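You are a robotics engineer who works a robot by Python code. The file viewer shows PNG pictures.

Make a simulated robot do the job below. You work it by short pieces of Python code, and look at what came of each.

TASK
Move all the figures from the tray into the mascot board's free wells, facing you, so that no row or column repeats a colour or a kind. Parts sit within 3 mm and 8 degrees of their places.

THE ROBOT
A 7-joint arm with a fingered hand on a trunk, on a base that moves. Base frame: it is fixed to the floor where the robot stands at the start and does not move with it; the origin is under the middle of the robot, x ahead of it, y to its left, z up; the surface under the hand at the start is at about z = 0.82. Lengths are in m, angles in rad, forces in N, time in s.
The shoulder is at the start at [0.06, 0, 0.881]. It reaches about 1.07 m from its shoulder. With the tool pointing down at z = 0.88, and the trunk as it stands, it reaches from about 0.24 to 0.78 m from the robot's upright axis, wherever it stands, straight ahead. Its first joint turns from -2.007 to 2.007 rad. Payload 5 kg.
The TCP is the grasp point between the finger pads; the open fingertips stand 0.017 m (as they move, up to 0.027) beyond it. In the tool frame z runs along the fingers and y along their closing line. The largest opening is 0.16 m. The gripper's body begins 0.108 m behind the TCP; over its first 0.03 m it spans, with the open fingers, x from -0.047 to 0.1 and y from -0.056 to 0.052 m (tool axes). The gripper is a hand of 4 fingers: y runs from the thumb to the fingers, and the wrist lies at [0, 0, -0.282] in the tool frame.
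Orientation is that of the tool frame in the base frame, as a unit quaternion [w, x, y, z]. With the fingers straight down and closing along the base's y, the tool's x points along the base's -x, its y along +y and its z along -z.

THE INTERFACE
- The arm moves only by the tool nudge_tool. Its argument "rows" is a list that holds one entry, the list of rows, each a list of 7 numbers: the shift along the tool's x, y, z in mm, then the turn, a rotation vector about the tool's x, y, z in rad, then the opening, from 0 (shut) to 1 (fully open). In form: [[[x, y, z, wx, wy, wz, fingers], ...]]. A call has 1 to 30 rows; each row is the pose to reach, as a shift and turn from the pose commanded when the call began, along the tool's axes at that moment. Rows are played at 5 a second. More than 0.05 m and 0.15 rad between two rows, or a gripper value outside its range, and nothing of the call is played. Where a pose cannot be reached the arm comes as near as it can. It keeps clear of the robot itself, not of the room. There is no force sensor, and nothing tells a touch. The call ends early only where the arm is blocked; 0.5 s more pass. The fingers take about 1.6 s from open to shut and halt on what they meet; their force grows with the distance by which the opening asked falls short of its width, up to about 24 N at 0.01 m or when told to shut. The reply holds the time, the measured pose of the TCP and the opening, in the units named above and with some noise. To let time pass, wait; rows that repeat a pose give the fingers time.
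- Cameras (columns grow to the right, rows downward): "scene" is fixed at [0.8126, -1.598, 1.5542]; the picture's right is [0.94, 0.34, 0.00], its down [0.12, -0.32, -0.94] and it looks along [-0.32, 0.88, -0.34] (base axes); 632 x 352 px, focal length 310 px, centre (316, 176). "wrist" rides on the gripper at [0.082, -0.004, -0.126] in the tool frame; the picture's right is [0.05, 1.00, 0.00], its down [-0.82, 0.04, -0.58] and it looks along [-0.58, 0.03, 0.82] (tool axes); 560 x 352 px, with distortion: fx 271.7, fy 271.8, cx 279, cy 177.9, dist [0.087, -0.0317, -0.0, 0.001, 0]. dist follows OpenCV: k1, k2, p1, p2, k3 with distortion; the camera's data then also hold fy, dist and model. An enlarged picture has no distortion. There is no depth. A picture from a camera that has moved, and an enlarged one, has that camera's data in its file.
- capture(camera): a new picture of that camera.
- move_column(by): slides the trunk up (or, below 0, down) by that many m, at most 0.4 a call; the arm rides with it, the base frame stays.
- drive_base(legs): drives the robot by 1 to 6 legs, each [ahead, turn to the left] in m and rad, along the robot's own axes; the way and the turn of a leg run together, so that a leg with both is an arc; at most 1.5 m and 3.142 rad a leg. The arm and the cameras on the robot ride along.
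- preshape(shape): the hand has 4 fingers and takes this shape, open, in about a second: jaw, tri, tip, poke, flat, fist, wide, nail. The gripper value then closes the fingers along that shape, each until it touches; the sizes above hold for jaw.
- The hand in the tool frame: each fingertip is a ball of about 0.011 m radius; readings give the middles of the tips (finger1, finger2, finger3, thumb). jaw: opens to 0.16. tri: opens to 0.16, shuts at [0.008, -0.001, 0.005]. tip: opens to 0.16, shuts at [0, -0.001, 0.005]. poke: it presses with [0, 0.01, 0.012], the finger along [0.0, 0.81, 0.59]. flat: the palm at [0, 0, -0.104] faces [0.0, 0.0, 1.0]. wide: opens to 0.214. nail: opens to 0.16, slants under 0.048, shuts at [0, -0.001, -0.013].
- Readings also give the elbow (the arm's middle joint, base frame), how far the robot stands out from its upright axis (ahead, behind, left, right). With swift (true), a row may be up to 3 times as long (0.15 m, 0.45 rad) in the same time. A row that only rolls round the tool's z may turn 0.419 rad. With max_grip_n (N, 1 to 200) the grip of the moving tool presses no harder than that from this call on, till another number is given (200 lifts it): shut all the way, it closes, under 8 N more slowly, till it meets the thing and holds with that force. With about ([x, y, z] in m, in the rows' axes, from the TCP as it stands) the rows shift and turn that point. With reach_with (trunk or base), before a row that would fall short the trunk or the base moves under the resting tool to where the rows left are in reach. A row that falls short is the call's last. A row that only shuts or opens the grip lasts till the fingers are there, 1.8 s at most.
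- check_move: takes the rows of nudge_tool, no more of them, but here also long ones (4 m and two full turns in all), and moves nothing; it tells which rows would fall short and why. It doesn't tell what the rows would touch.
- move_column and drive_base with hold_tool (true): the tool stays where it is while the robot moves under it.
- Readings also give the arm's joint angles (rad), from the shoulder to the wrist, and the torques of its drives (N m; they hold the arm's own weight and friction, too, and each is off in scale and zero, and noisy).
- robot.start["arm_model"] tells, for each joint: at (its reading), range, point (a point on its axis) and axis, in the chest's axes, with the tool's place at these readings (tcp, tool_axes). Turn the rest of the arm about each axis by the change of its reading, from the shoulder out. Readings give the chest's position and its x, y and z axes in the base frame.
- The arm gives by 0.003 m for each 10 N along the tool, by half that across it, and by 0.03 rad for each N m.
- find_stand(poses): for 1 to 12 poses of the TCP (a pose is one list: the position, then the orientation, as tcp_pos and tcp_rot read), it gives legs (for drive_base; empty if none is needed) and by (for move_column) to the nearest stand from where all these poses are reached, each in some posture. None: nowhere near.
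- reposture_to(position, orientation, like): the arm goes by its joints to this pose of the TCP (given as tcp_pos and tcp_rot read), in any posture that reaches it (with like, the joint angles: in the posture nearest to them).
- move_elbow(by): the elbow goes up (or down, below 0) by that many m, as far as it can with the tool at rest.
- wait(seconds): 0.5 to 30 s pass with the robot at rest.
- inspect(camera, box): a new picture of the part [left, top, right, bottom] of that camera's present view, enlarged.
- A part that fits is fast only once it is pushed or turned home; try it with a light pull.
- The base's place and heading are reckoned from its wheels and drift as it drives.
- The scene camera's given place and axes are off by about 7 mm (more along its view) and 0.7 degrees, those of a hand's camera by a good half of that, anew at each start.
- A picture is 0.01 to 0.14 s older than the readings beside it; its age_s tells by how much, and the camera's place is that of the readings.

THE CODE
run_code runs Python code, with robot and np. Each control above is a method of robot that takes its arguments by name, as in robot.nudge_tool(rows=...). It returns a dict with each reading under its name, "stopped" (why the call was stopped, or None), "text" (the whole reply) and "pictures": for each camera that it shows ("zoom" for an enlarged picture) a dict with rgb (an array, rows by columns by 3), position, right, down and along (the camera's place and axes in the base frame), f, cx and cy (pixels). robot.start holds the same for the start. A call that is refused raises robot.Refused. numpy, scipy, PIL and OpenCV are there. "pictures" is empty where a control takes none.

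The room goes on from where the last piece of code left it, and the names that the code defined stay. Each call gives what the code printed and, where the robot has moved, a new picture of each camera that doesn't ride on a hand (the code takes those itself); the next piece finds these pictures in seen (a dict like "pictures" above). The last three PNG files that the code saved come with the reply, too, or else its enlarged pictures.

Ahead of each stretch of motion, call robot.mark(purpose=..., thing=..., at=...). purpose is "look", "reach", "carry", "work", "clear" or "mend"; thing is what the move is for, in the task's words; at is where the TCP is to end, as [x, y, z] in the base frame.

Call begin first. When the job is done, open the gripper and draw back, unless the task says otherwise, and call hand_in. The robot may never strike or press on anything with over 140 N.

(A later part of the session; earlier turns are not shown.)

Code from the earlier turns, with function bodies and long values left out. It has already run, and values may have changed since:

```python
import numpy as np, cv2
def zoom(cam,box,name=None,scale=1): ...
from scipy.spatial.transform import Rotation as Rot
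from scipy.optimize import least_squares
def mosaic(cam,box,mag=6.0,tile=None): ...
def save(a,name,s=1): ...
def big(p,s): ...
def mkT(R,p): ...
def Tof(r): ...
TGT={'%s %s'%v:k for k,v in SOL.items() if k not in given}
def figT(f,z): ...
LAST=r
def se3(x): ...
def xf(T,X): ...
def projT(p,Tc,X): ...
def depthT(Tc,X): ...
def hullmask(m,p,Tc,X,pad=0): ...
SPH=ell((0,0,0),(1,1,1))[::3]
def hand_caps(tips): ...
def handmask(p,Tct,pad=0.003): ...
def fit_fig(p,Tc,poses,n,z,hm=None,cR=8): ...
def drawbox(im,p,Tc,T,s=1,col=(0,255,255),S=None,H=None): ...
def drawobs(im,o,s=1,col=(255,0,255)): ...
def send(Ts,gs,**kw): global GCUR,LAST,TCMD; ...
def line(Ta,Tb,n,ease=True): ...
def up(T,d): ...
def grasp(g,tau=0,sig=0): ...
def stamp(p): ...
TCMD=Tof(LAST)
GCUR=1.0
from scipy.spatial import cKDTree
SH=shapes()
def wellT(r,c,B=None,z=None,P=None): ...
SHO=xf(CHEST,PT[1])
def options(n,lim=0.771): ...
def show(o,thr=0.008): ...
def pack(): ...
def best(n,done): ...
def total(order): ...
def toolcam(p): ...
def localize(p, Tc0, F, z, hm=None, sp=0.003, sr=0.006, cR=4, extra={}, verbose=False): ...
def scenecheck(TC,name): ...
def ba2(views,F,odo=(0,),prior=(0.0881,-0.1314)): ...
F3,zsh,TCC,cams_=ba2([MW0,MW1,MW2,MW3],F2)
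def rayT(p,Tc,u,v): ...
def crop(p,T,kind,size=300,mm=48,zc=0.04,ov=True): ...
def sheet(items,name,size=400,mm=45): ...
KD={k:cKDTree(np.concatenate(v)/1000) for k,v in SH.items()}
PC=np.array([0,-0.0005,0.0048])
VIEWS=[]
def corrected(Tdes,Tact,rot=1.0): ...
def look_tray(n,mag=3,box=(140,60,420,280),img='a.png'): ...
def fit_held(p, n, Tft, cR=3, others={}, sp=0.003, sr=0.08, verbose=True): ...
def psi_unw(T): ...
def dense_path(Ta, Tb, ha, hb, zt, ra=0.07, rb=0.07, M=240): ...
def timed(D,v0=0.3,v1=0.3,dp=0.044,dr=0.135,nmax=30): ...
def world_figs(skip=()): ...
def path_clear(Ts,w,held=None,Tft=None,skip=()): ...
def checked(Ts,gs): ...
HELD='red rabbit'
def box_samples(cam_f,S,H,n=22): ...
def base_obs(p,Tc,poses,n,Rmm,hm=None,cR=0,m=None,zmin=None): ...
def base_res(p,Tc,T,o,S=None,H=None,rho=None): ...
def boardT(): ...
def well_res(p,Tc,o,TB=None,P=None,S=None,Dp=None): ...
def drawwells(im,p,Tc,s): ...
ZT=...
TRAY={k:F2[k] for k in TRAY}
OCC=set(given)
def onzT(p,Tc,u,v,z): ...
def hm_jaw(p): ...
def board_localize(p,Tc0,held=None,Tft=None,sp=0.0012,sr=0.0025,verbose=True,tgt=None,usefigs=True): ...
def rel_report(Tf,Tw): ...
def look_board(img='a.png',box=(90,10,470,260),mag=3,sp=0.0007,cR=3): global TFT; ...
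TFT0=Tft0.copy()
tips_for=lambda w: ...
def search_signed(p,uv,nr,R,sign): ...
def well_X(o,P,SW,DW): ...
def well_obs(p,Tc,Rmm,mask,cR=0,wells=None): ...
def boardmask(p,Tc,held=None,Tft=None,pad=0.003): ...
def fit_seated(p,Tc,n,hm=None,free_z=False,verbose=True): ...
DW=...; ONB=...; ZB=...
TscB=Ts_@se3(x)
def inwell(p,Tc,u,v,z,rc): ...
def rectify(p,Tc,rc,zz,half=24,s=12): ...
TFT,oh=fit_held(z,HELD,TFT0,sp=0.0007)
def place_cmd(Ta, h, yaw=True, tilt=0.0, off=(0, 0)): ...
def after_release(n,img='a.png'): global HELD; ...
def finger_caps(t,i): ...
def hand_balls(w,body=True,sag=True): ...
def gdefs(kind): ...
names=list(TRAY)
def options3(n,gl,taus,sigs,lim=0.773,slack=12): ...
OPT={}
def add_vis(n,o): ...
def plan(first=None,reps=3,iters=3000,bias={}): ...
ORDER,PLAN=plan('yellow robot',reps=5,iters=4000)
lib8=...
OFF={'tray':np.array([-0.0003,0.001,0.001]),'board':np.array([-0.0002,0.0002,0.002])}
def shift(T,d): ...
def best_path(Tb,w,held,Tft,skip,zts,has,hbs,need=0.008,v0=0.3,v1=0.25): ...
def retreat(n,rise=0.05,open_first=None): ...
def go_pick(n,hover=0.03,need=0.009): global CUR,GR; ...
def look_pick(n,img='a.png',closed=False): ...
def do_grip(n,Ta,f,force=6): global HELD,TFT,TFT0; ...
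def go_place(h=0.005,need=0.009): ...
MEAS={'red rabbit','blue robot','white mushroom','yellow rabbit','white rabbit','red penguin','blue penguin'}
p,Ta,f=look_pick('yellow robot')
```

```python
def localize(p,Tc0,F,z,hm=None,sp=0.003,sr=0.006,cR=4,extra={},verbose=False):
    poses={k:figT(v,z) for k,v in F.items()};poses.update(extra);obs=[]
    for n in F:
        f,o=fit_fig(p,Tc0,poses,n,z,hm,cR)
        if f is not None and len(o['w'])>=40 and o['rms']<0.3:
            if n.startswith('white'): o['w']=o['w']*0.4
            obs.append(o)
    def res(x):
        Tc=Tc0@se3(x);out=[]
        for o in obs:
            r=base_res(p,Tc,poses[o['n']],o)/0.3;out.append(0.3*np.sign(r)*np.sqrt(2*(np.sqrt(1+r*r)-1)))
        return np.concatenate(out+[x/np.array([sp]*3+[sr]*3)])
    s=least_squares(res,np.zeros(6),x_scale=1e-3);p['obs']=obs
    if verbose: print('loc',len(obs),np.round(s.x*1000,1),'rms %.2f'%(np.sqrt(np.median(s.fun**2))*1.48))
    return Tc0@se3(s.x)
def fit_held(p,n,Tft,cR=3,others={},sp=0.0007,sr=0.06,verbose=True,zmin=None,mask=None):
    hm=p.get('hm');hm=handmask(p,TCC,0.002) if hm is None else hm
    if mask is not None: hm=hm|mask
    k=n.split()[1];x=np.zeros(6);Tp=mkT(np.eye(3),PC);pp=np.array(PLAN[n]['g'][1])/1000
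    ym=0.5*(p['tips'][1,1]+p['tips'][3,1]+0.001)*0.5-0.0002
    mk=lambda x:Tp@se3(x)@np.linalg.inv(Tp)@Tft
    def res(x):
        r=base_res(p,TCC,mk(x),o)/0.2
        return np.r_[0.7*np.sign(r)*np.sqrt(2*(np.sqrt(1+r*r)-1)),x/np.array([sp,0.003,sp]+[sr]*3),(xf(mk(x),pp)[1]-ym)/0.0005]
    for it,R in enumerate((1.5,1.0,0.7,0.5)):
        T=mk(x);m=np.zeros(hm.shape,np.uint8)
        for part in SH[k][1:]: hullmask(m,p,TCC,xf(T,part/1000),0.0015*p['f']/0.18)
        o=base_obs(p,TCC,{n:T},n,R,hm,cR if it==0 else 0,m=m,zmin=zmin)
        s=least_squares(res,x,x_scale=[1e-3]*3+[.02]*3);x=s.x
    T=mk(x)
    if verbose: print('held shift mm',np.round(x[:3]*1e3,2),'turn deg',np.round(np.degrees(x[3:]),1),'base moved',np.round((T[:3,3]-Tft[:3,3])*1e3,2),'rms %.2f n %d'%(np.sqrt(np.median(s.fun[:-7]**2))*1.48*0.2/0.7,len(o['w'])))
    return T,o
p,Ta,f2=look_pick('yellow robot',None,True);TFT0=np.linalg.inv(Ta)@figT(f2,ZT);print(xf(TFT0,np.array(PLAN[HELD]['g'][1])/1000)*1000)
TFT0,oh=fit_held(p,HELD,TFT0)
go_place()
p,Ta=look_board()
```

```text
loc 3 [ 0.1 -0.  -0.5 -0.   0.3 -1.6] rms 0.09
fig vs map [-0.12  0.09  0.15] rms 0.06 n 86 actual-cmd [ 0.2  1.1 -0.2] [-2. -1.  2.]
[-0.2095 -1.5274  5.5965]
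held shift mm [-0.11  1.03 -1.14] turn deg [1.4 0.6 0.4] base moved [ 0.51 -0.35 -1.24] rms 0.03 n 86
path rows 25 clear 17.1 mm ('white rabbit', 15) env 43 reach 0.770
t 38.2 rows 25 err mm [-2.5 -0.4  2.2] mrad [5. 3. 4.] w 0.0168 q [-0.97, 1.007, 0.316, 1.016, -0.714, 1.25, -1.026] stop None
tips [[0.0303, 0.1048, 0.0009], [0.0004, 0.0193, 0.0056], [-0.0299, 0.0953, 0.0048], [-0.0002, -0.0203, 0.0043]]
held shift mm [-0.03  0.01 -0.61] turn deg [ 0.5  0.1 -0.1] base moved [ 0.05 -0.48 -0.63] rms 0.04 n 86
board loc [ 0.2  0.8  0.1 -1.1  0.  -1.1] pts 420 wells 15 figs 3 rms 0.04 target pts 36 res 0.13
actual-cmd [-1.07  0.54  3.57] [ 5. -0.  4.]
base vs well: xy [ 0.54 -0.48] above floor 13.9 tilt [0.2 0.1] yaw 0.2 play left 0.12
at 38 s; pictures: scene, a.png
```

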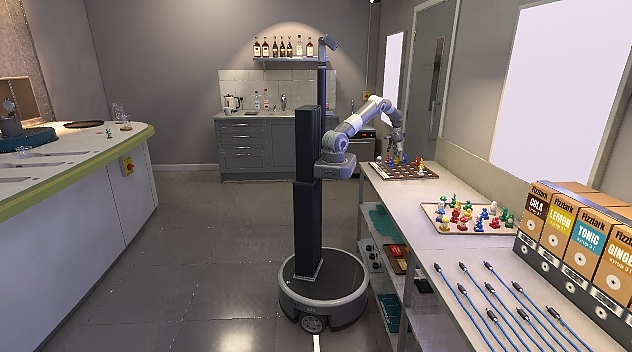

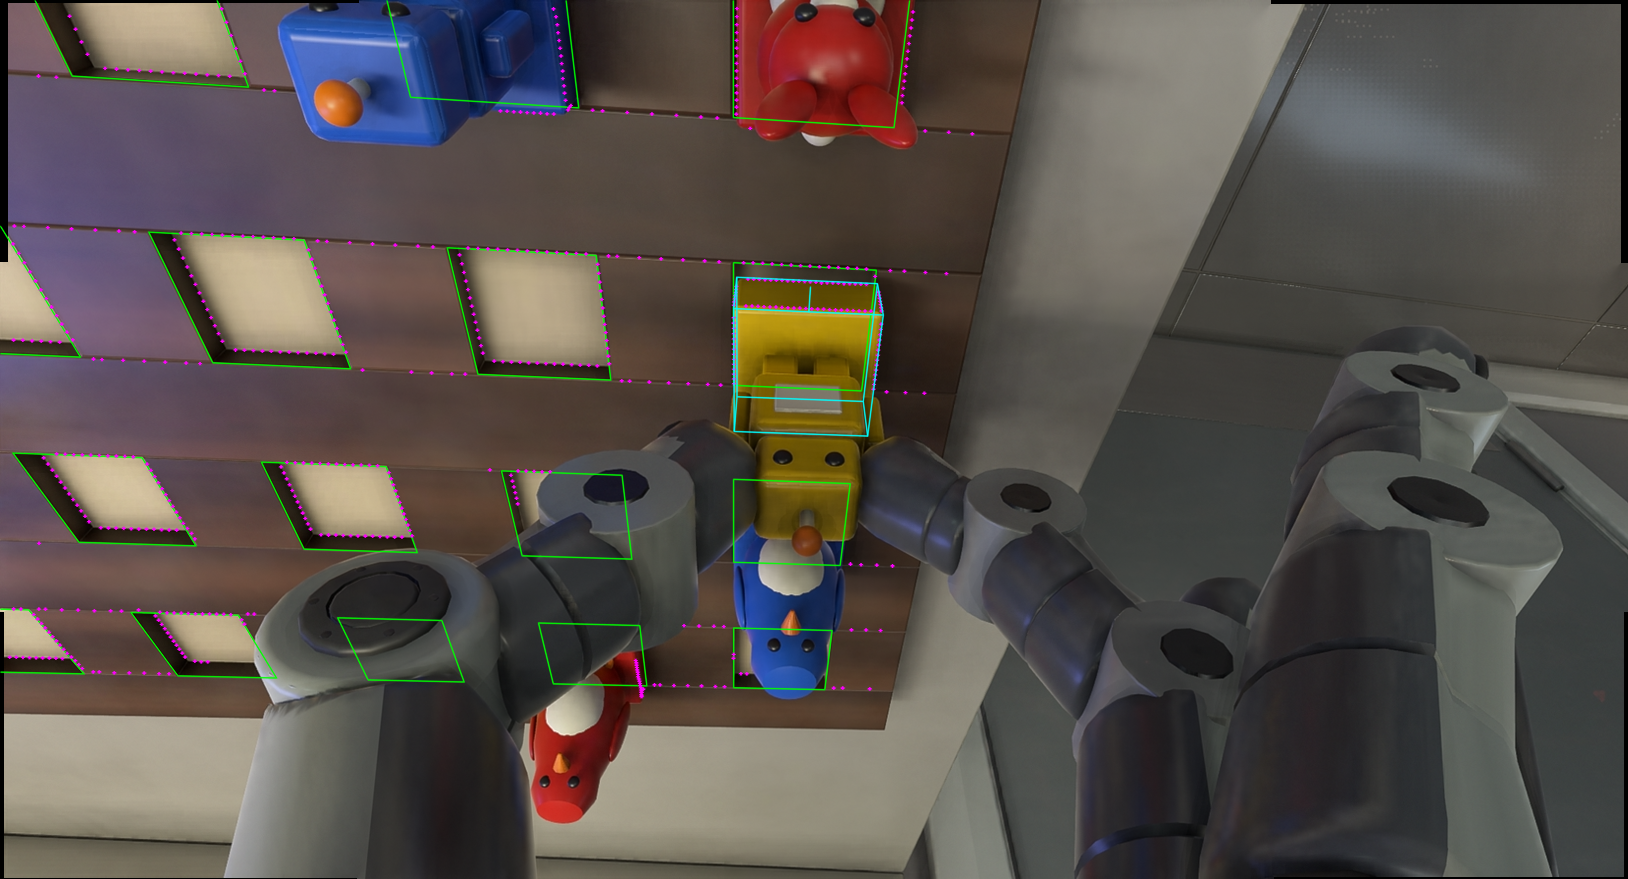

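```python
def scene_board(held=True,Tf=None,img='b.png',win=90):
    q=mosaic('scene',[355,136,460,195]);x=np.zeros(6);W=dict(ONB)
    if Tf is not None: W[HELD]=Tf
    Tt=Tof(LAST);hm=np.zeros(q['rgb'].shape[:2],np.uint8)
    for a,b,ra,rb in hand_caps(LAST['fingertips']): hullmask(hm,q,TscB,xf(Tt,np.r_[a+SPH*(ra+0.004),b+SPH*(rb+0.004)]))
    m=hm.copy()
    for n_,T in W.items():
        for part in SH[n_.split()[1]]: hullmask(m,q,TscB,xf(T,part/1000),2)
    o=well_obs(q,TscB,1.5,m)
    if o is not None:
        o['w'][o['K']==2]=0;r=well_res(q,TscB,o)[o['K']==0];print('scene wells rms %.2f n %d'%(np.sqrt(np.median(r**2))*1.48,len(r)))
    q['hm']=hm;q['W']=W
    if Tf is not None:
        s=8;im=big(q,s);drawwells(im,q,TscB,s);drawbox(im,q,TscB,Tf,s)
        for T in ONB.values(): drawbox(im,q,TscB,T,s)
        u,v=(projT(q,TscB,Tf[:3,3])[0]*s).astype(int);save(im[max(0,v-6*win):v+3*win,max(0,u-7*win):u+7*win],img)
    return q
q=scene_board(Tf=Ta@TFT)
for n_ in q['W']:
    T=q['W'][n_];o=base_obs(q,TscB,q['W'],n_,1.8,q['hm'],zmin=None if n_==HELD else DW+0.002)
    if o is None: continue
    e=TscB[:3,0]
    s=least_squares(lambda x:base_res(q,TscB,shift(T,e*x[0]+[0,0,x[1]]),o)/0.3,[0,0],loss='soft_l1',x_scale=1e-3);print(n_,s.x*1000,len(o['w']))
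```

```text
scene wells rms 0.09 n 346
white mushroom [-0.7733  1.1792] 66
blue penguin [0.333 0.05 ] 42
blue robot [-0.4704  0.7089] 81
red penguin [-0.1304  0.6568] 50
yellow rabbit [-0.1413  0.4283] 42
white rabbit [-0.0172  0.331 ] 58
red rabbit [ 0.1567 -1.0705] 35
yellow robot [ 0.6846 -1.0736] 112
at 38 s; pictures: b.png
```

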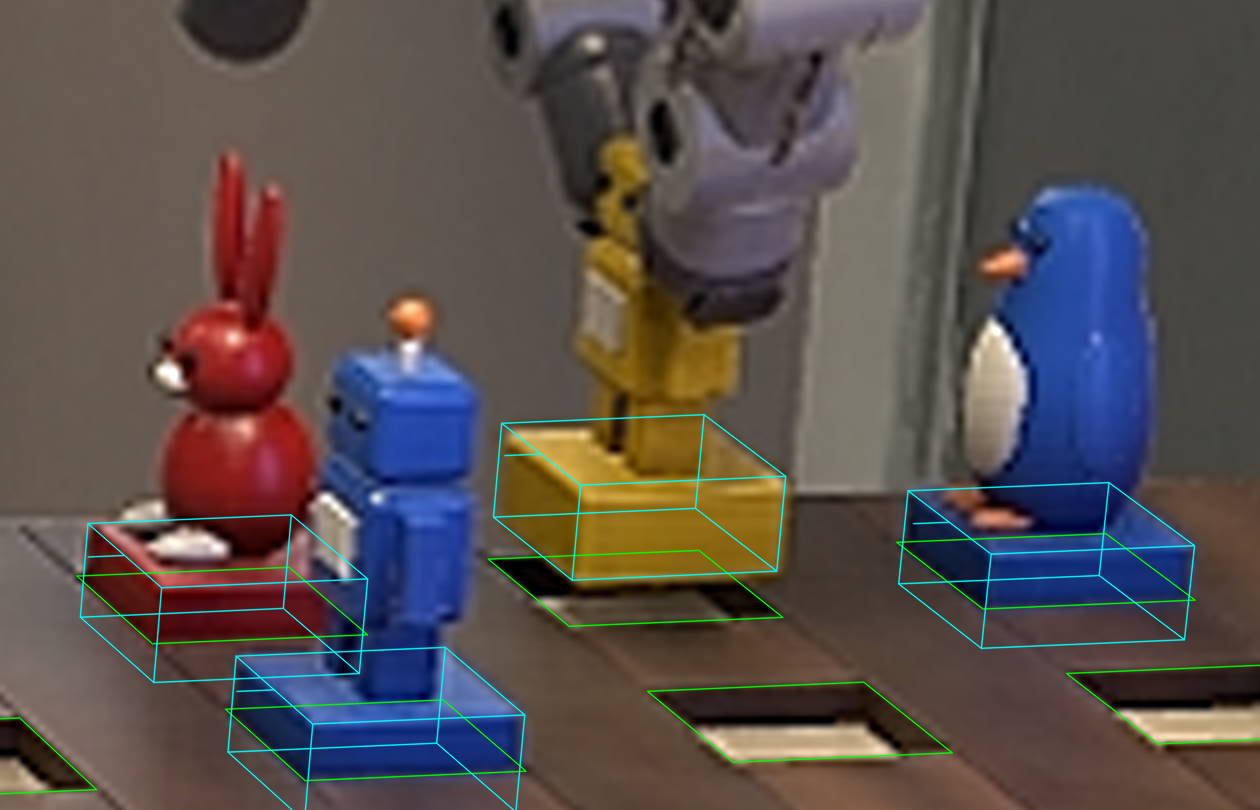

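```python
lib9=r'''
DEPTH=[]
def merge_scene(Ta,img='b.png',default=None):
    # shift the held base along the hand camera's ray so that the fixed camera agrees
    global TFT
    Tf=Ta@TFT;cam=xf(Ta,TCC[:3,3]);ray_=xf(Tf,[0,0,0.008])-cam;ray_/=np.linalg.norm(ray_)
    q=scene_board(Tf=Tf,img=img);e=TscB[:3,0];d=0;x=np.zeros(2);o=None
    for R in (2.0,1.5):
        W=dict(q['W']);W[HELD]=shift(Tf,e*x[0]+[0,0,x[1]]);o=base_obs(q,TscB,W,HELD,R,q['hm'])
        if o is None or len(o['w'])<25: o=None;break
        s=least_squares(lambda x:np.r_[base_res(q,TscB,shift(Tf,e*x[0]+[0,0,x[1]]),o)/0.3,x/0.002],x,loss='soft_l1',x_scale=1e-3);x=s.x
    if o is not None:
        s=least_squares(lambda d:np.r_[base_res(q,TscB,shift(Tf,ray_*d[0]),o)/0.3,d/0.001],[0.],loss='soft_l1',x_scale=1e-3);d=s.x[0]
        J=s.jac[:-1,0];sd=3/max(np.sqrt(J@J),1e-9);d0=0.0006 if default is None else default
        k=0.0006**2/(0.0006**2+sd**2+0.0003**2);dd=d0+k*(d-d0)
        print('scene: right/up %.2f %.2f  along ray %.2f (sd %.2f, n %d) used %.2f'%(x[0]*1e3,x[1]*1e3,d*1e3,sd*1e3,len(o['w']),dd*1e3));DEPTH.append((HELD,d,sd))
    else:
        dd=0.0006 if default is None else default;print('scene: base hidden, used %.2f'%(dd*1e3))
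    TFT=np.linalg.inv(Ta)@shift(Tf,ray_*dd)
    return rel_report(Ta@TFT,wellT(*TGT[HELD]))
def lower(Ta,h,yaw=True,tilt=0.0,off=(0,0)):
    Tb=place_cmd(Ta,h,yaw,tilt,off);now=(np.linalg.inv(wellT(*TGT[HELD]))@Ta@TFT)[2,3];dz=now-h
    mid=max(0,min(dz*0.45,now-DW-0.0012))
    ks=[mid*0.6,mid,mid+(dz-mid)*0.4,mid+(dz-mid)*0.75,dz] if h<DW else [dz*0.4,dz*0.75,dz]
    Ts=[up(Tb,dz-k) for k in ks]
    r=send(Ts,[0]*len(Ts));return r
def check_in(img='a.png'):
    # held figure inside the well: only the base's upper edges count
    global TFT
    p=stamp(mosaic('wrist',(0,0,560,300),mag=3));p['hm']=handmask(p,TCC,0.002);tgt=TGT[HELD]
    OCC.add(tgt)
    try: p['Tc']=board_localize(p,toolcam(p)@TCC,HELD,TFT)
    finally: OCC.discard(tgt)
    Ta=p['Tc']@np.linalg.inv(TCC);print('if it has not moved in the pinch:',end=' ');rel_report(Ta@TFT,wellT(*tgt))
    T,oh=fit_held(p,HELD,TFT,2,zmin=0.008);D=rel_report(Ta@T,wellT(*tgt));p['Tft']=T
    im=big(p,2);drawbox(im,p,TCC,TFT,2);drawobs(im,oh,2);save(im[350:1250,1150:2100],img)
    return p,Ta
'''
exec(lib9)
D=merge_scene(Ta,None)
lower(Ta,0.0025,yaw=False)
p,Ta=check_in()
```

```text
scene wells rms 0.09 n 345
Traceback (most recent call last):
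  File "code51", line 40, in <module>
    D=merge_scene(Ta,None)
  File "code50", line 16, in scene_board
    u,v=(projT(q,TscB,Tf[:3,3])[0]*s).astype(int);save(im[max(0,v-6*win):v+3*win,max(0,u-7*win):u+7*win],img)
                                                  ~~~~^^^^^^^^^^^^^^^^^^^^^^^^^^^^^^^^^^^^^^^^^^^^^^^^^^^^^^^
  File "code5", line 32, in save
    im.save(name)
    ~~~~~~~^^^^^^
ValueError: unknown file extension:
at 38 s; pictures: 305_zoom.png, 306_zoom.png
```

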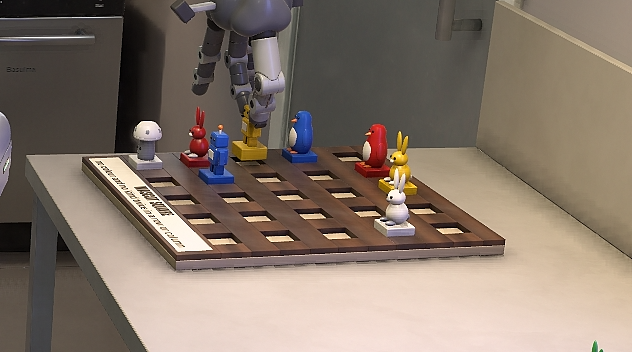

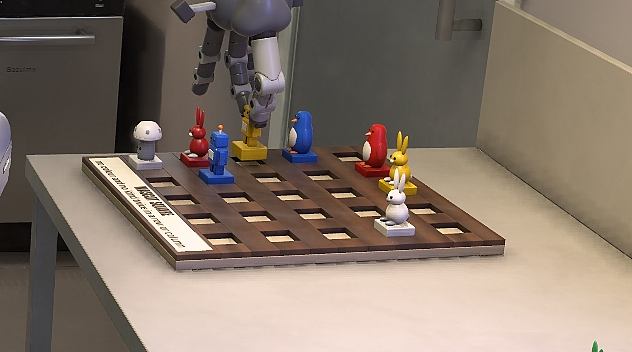

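```python
D=merge_scene(Ta,'b.png')
lower(Ta,0.0005,yaw=False)
p,Ta=check_in()
```

```text
scene wells rms 0.09 n 344
scene: right/up 0.65 -1.07  along ray 1.29 (sd 0.21, n 110) used 1.10
base vs well: xy [-0.03 -0.53] above floor 13.0 tilt [0.2 0.1] yaw 0.2 play left 0.13
t 39.5 rows 5 err mm [-1.7 -0.2  2.7] mrad [7. 4. 4.] w 0.0169 q [-0.967, 1.025, 0.316, 1.018, -0.712, 1.227, -1.019] stop None
board loc [ 0.2  2.2  0.2 -2.2 -0.2 -0.9] pts 378 wells 14 figs 4 rms 0.04 
if it has not moved in the pinch: base vs well: xy [-1.88  0.42] above floor 0.5 tilt [0.2 0.1] yaw 0.2 play left -1.22
held shift mm [-0.01  0.18 -0.85] turn deg [0.5 2.2 0.1] base moved [ 2.23 -0.34 -1.14] rms 0.03 n 58
base vs well: xy [0.46 0.8 ] above floor 1.4 tilt [ 0.7 -2.1] yaw 0.1 play left -0.12
at 40 s; pictures: scene, b.png, a.png
```

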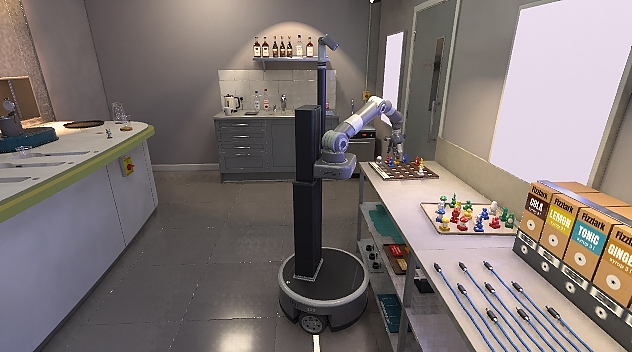

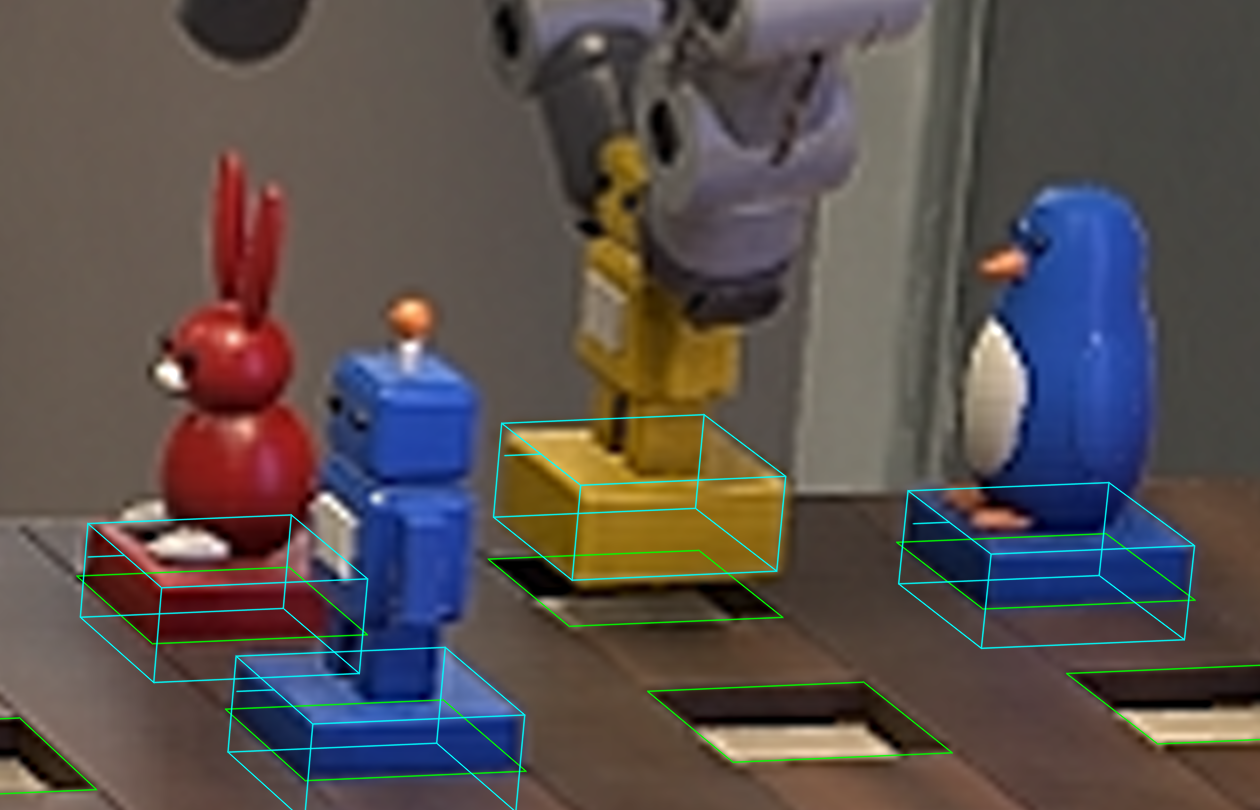

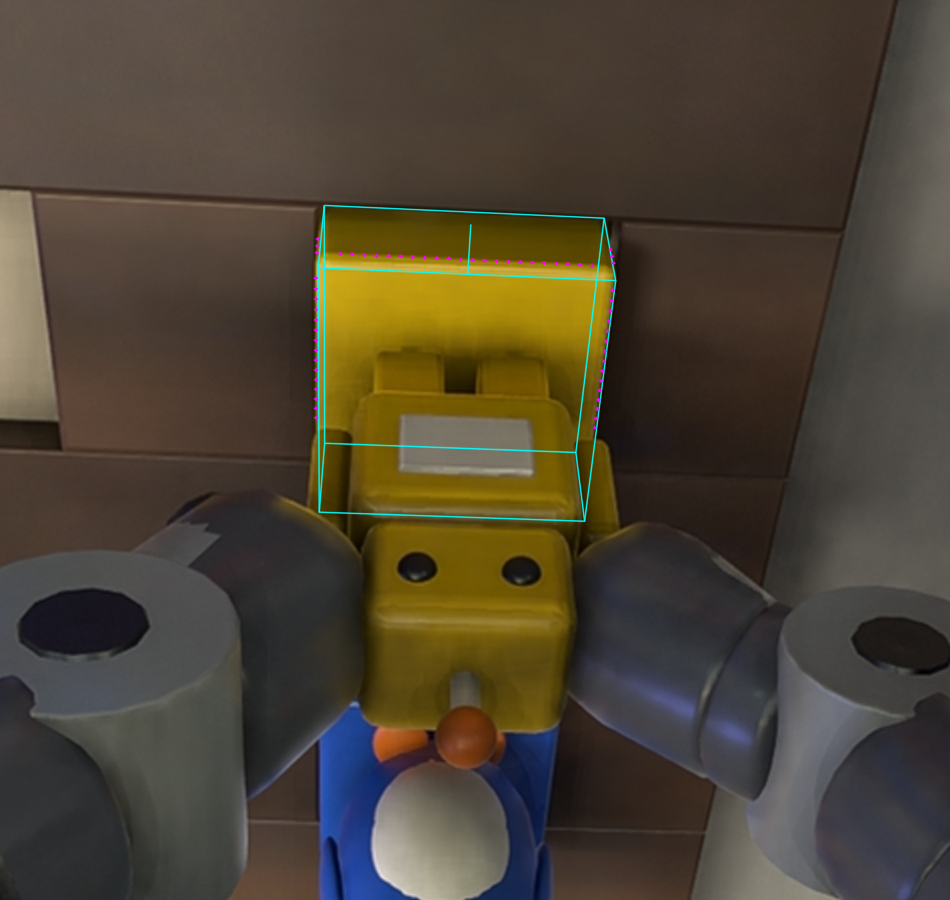

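```python
lib10=r'''
def release(img='a.png',w=None):
    global HELD
    n=HELD;o=PLAN[n]
    retreat(n,0.05 if n.split()[1]=='rabbit' else 0.04,(w or o['g'][3])/160)
    OCC.add(TGT[n]);ONB[n]=wellT(*TGT[n]);HELD=None
    p=stamp(mosaic('wrist',(0,0,560,300),mag=3))
    p['Tc']=board_localize(p,toolcam(p)@TCC)
    a=fit_seated(p,p['Tc'],n,free_z=True);b=fit_seated(p,p['Tc'],n)
    if b is not None:
        T,ob=b
        if np.linalg.norm((T[:3,3]-ONB[n][:3,3])[:2])<0.0011: ONB[n]=T
        MEAS.add(n)
        im=big(p,1);drawbox(im,p,p['Tc'],T,1);drawobs(im,ob,1);save(im,img)
    return p
'''
exec(lib10)
p=release()
H1=zoom('scene',[355,136,460,195],'b.png',2)
```

```text
t 41.6 rows 4 err mm [-2.3  0.7  1.4] mrad [5. 3. 4.] w 0.0304 q [-0.97, 0.979, 0.316, 0.997, -0.717, 1.304, -1.058] stop None
board loc [ 0.1  0.3 -0.2 -3.1  0.4 -0.9] pts 496 wells 15 figs 3 rms 0.04 
yellow robot in well: xy [0.13 0.72] z 1.52 yaw 0.1 n 54 rms 0.02
yellow robot in well: xy [-0.45  0.67] z 0.00 yaw 0.2 n 54 rms 0.06
at 42 s; pictures: scene, a.png, b.png
```

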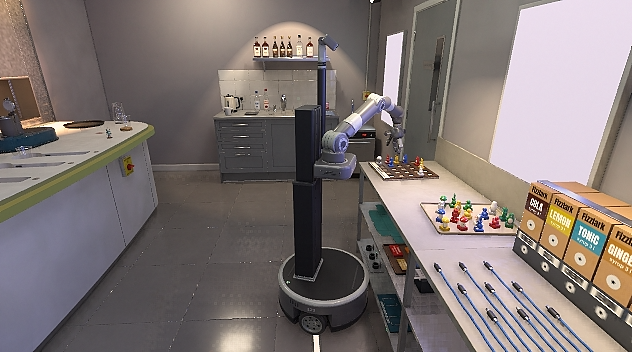

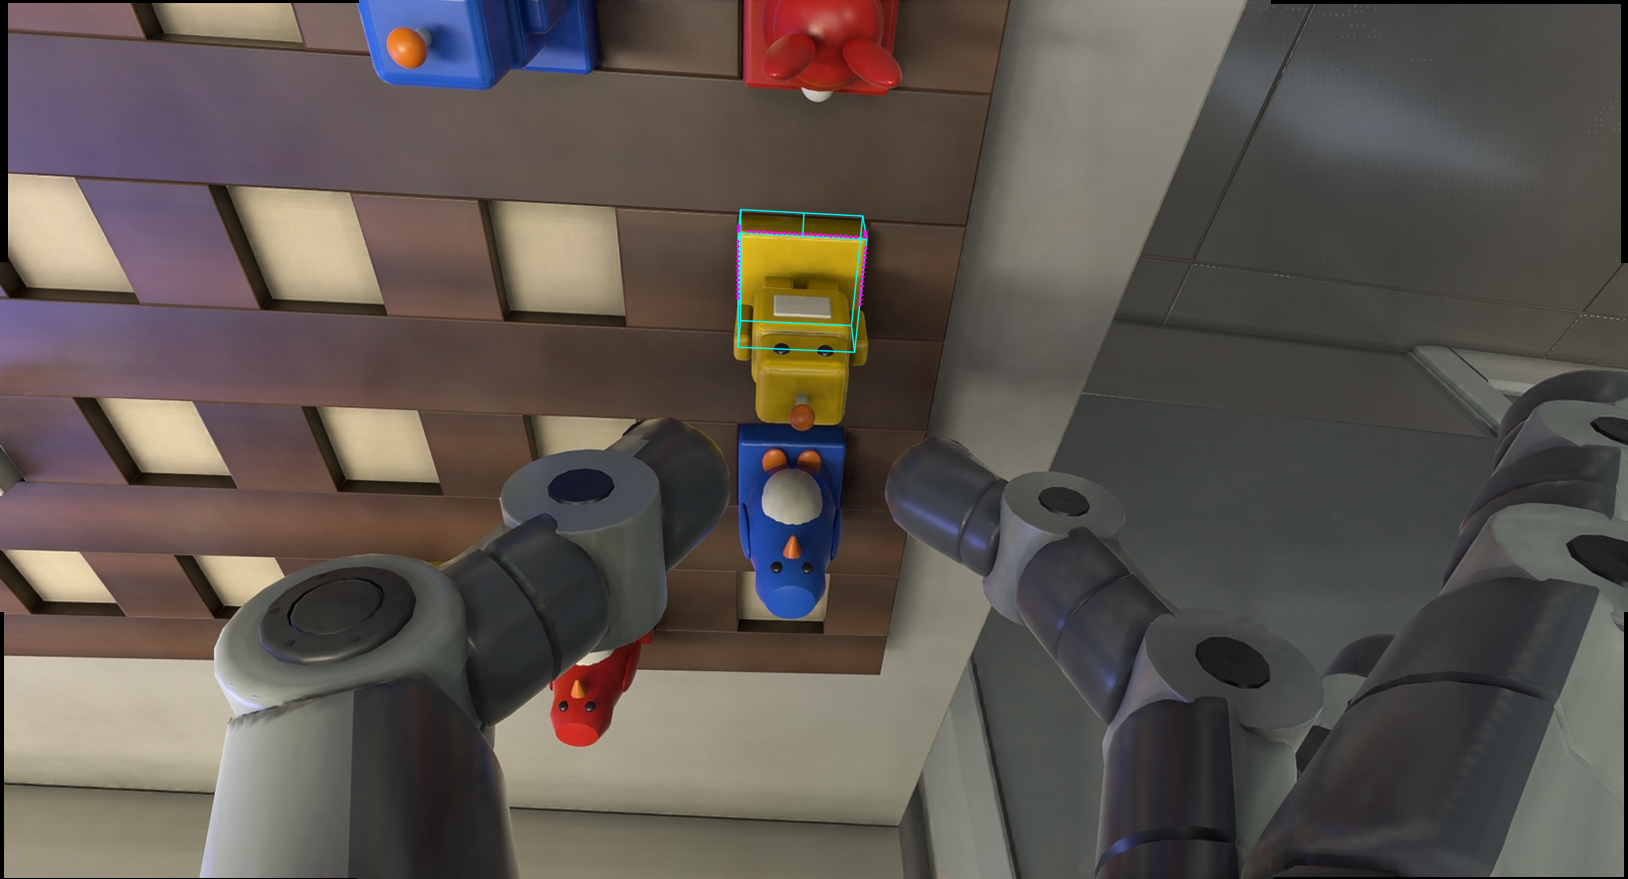

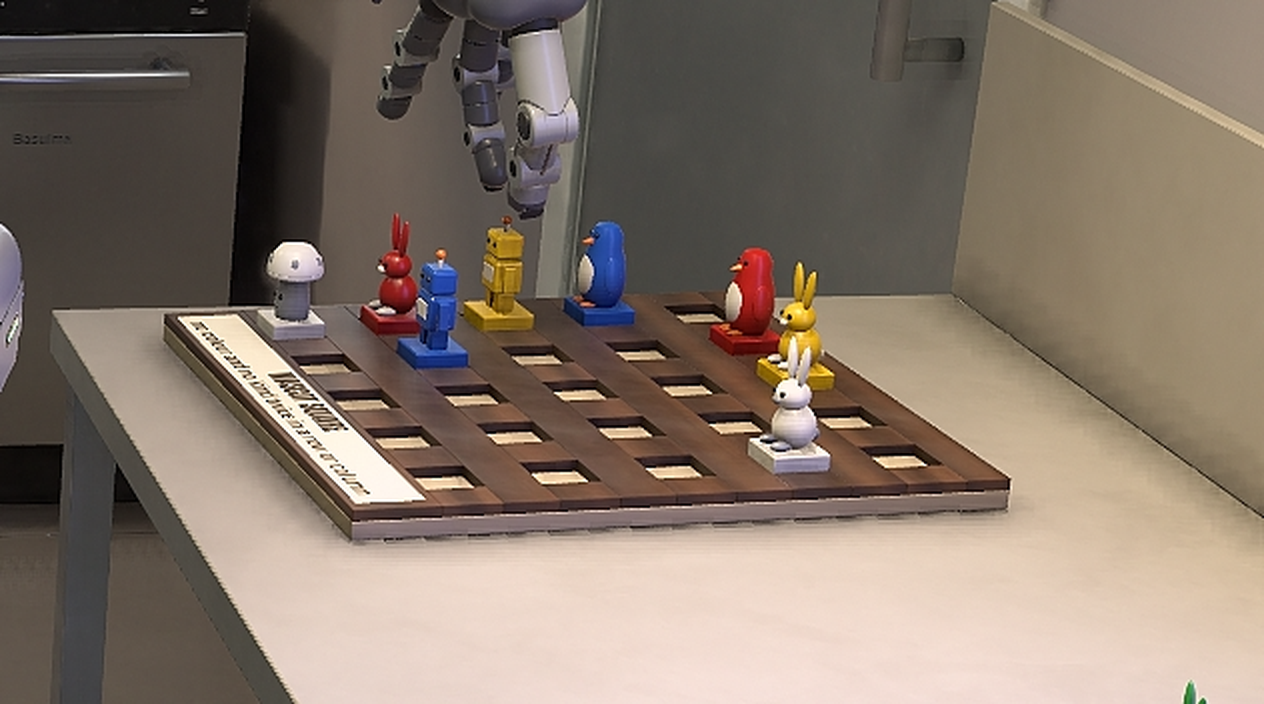

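```python
def selfcheck(n):
    o=PLAN[n];k=n.split()[1];G=grasp(o['g'],o['tau'],o['sig']);C,R=hand_balls(2*o['g'][2]/1000-0.002,False,False);C=xf(G,C)
    print(n,'closed: distance to parts',[round(float((cKDTree(q/1000).query(C)[0]-R).min()*1e3),1) for q in SH[k]])
for n in ORDER[1:]: selfcheck(n)
OFF['board']=np.array([0,0.0006,0.003]);OFF['tray']=np.array([0.0002,0.0008,0.0])
n='red duck'
go_pick(n)
p,Ta,f=look_pick(n)
```

```text
red duck closed: distance to parts [13.5, 2.9, -0.6, 0.4, 10.8]
white duck closed: distance to parts [19.8, 4.2, -0.5, 1.8, 8.3]
green penguin closed: distance to parts [25.8, -0.9, 4.5, 0.6, 3.9, 31.1, 30.4]
blue rabbit closed: distance to parts [19.7, 3.3, -0.7, 8.5, 5.0, 16.6, 21.5, 15.3, 0.4]
green robot closed: distance to parts [32.1, 22.6, 1.0, -0.5, 0.9, 2.0, 10.4]
white penguin closed: distance to parts [28.6, -0.4, 4.5, 3.7, 1.9, 28.2, 31.5]
red mushroom closed: distance to parts [19.7, 8.0, -0.5]
yellow mushroom closed: distance to parts [19.7, 8.0, -0.5]
blue duck closed: distance to parts [19.7, 6.2, -0.5, 6.9, 15.6]
yellow penguin closed: distance to parts [28.6, -0.4, -1.5, -0.3, 10.2, 29.8, 31.0]
blue mushroom closed: distance to parts [20.4, 8.0, -0.5]
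yellow duck closed: distance to parts [19.8, 6.4, -0.5, 4.4, 12.6]
white robot closed: distance to parts [30.9, 22.4, 1.8, -0.5, 10.2, 10.2, 8.8]
green mushroom closed: distance to parts [19.7, 8.0, -0.5]
green rabbit closed: distance to parts [19.8, 3.7, -0.6, 7.5, 4.4, 17.1, 21.8, 17.4, 2.4]
red robot closed: distance to parts [30.9, 22.4, 1.8, -0.5, 10.2, 10.2, 8.8]
green duck closed: distance to parts [20.2, 6.1, -0.5, 7.0, 15.5]
path rows 27 clear 24.2 mm ('yellow robot', 0) env 43 reach 0.764
t 47.4 rows 27 err mm [-2.4  1.6 -2.4] mrad [4. 5. 1.] w 0.031 q [0.419, 1.211, 0.288, 0.677, -0.281, 1.175, -1.749] stop None
loc 4 [ 0.6 -0.3 -2.7  1.1 -0.6  0.2] rms 0.11
fig vs map [-0.27  0.04  0.07] rms 0.03 n 109 actual-cmd [-0.8  0.4 -0.4] [-1.  3. -1.]
at 47 s; pictures: scene, a.png
```

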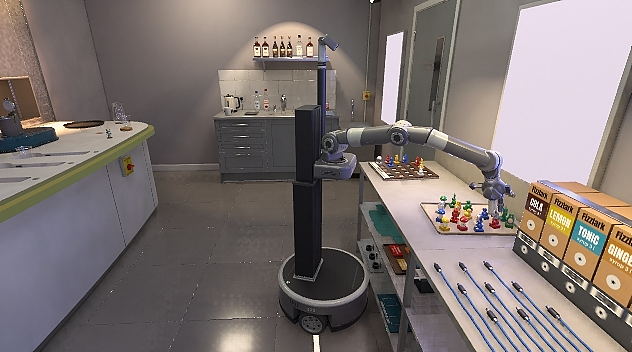

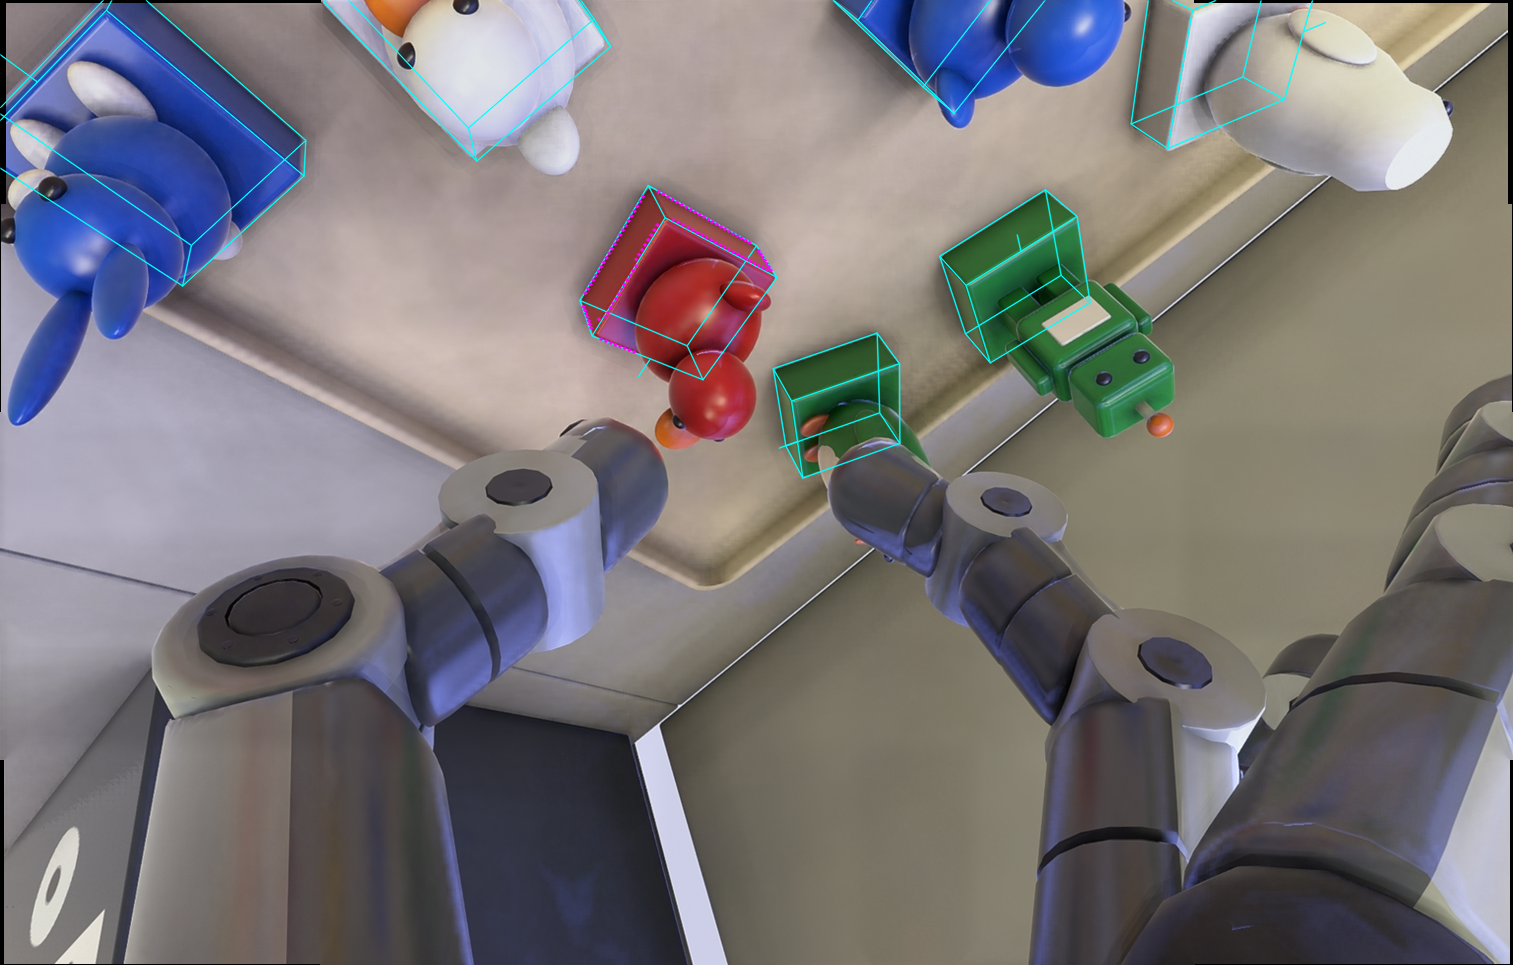

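```python
save(np.concatenate([crop(p,figT(TRAY[k] if k!=n else f,ZT),k.split()[1],500,45) for k in ('red duck','blue rabbit','white penguin')],1),'c.png')
def do_grip(n,Ta,f,force=6):
    global TFT0,TFT,HELD
    o=PLAN[n];Tg=corrected(figT(f,ZT)@GR,Ta,0.5)
    Ts=line(TCMD,Tg,4)
    for T,k in zip(Ts,(0.6,1,1,1)): T[:2,3]=TCMD[:2,3]+(Tg[:2,3]-TCMD[:2,3])*k
    g0=GCUR;g1=min(g0,(2*o['g'][2]+10)/160)
    r=send(Ts+[Tg],[g0,g0,g0,g1,0.0],max_grip_n=force);print('tips',r['fingertips'])
    p,Ta,f2=look_pick(n,None,True)
    T=np.linalg.inv(Ta)@figT(f2,ZT)
    print('pinch point in tool',np.round(xf(T,np.array(o['g'][1])/1000)*1000,2))
    TFT,oh=fit_held(p,n,T);HELD=n;TFT0=TFT.copy()
    im=big(p,2);drawbox(im,p,TCC,TFT,2);drawobs(im,oh,2);save(im[350:1350,1000:2100],'b.png')
    return p
p=do_grip(n,Ta,f)
```

```text
t 49.9 rows 5 err mm [-0.6  0.4 -0.5] mrad [1. 5. 1.] w 0.0166 q [0.419, 1.25, 0.291, 0.675, -0.272, 1.129, -1.744] stop None
tips [[0.0294, 0.1141, -0.0065], [-0.0002, 0.0184, 0.0058], [-0.0303, 0.114, -0.0056], [-0.0003, -0.0211, 0.0042]]
loc 5 [ 0.3 -0.3 -1.1 -0.   0.5 -0.9] rms 0.10
fig vs map [-0.19 -0.9   3.23] rms 0.03 n 102 actual-cmd [-0.3  0.5 -0.3] [-1.  2. -1.]
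pinch point in tool [-0.08 -1.38  4.67]
held shift mm [0.23 0.64 0.15] turn deg [ 1.1 -0.3 -0. ] base moved [-0.02 -0.14 -0.04] rms 0.03 n 101
at 50 s; pictures: scene, c.png, b.png
```

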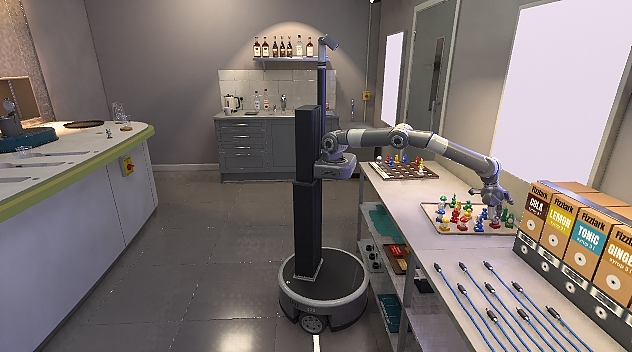

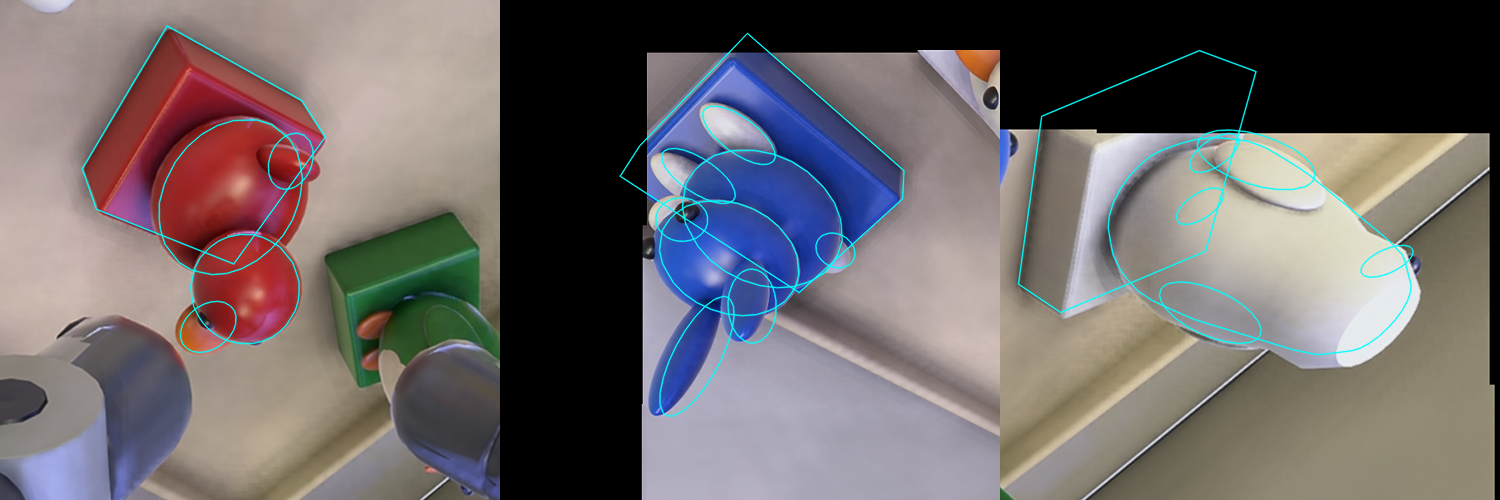

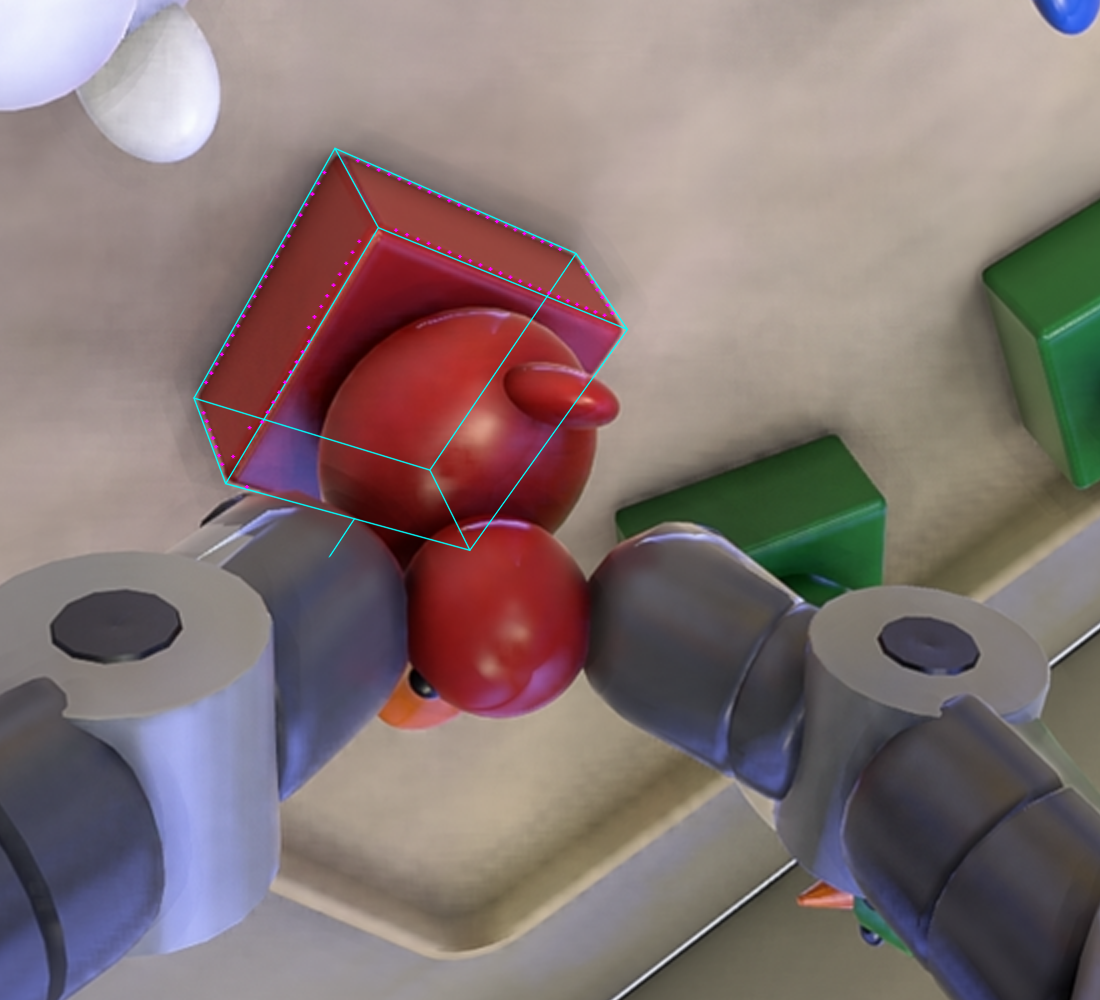

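```python
def bias_of(n): return 0.0013 if n.split()[0] in('yellow','white') else 0.0001
def arrive(h=0.004):
    go_place(h)
    p,Ta=look_board()
    D=merge_scene(Ta,'b.png',bias_of(HELD))
    return p,Ta,D
p,Ta,D=arrive()
```

```text
path rows 24 clear 13.9 mm ('white rabbit', 23) env 42 reach 0.764
t 55.2 rows 24 err mm [-1.2  1.9  1. ] mrad [0. 3. 4.] w 0.0142 q [-1.127, 1.183, -0.456, 0.803, -0.452, 1.695, 1.031] stop None
tips [[0.0304, 0.102, 0.0008], [0.0001, 0.018, 0.0076], [-0.0299, 0.1007, 0.0029], [-0.0003, -0.0211, 0.0042]]
held shift mm [ 0.15 -0.03  0.25] turn deg [ 0.1 -0.6 -0.6] base moved [-0.4  -0.27  0.35] rms 0.03 n 100
board loc [ 3.3 -1.  -1.2 -3.  -1.5 -2.6] pts 497 wells 19 figs 1 rms 0.07 target pts 35 res 0.08
actual-cmd [ 0.21 -0.23  2.35] [-2.  7. -1.]
base vs well: xy [1.09 0.86] above floor 9.8 tilt [ 0.1 -1.2] yaw 0.3 play left -0.43
scene wells rms 0.09 n 290
scene: right/up -0.04 0.47  along ray -0.47 (sd 0.23, n 70) used -0.31
base vs well: xy [0.97 0.7 ] above floor 10.0 tilt [ 0.1 -1.2] yaw 0.3 play left -0.31
at 55 s; pictures: scene, a.png, b.png
```

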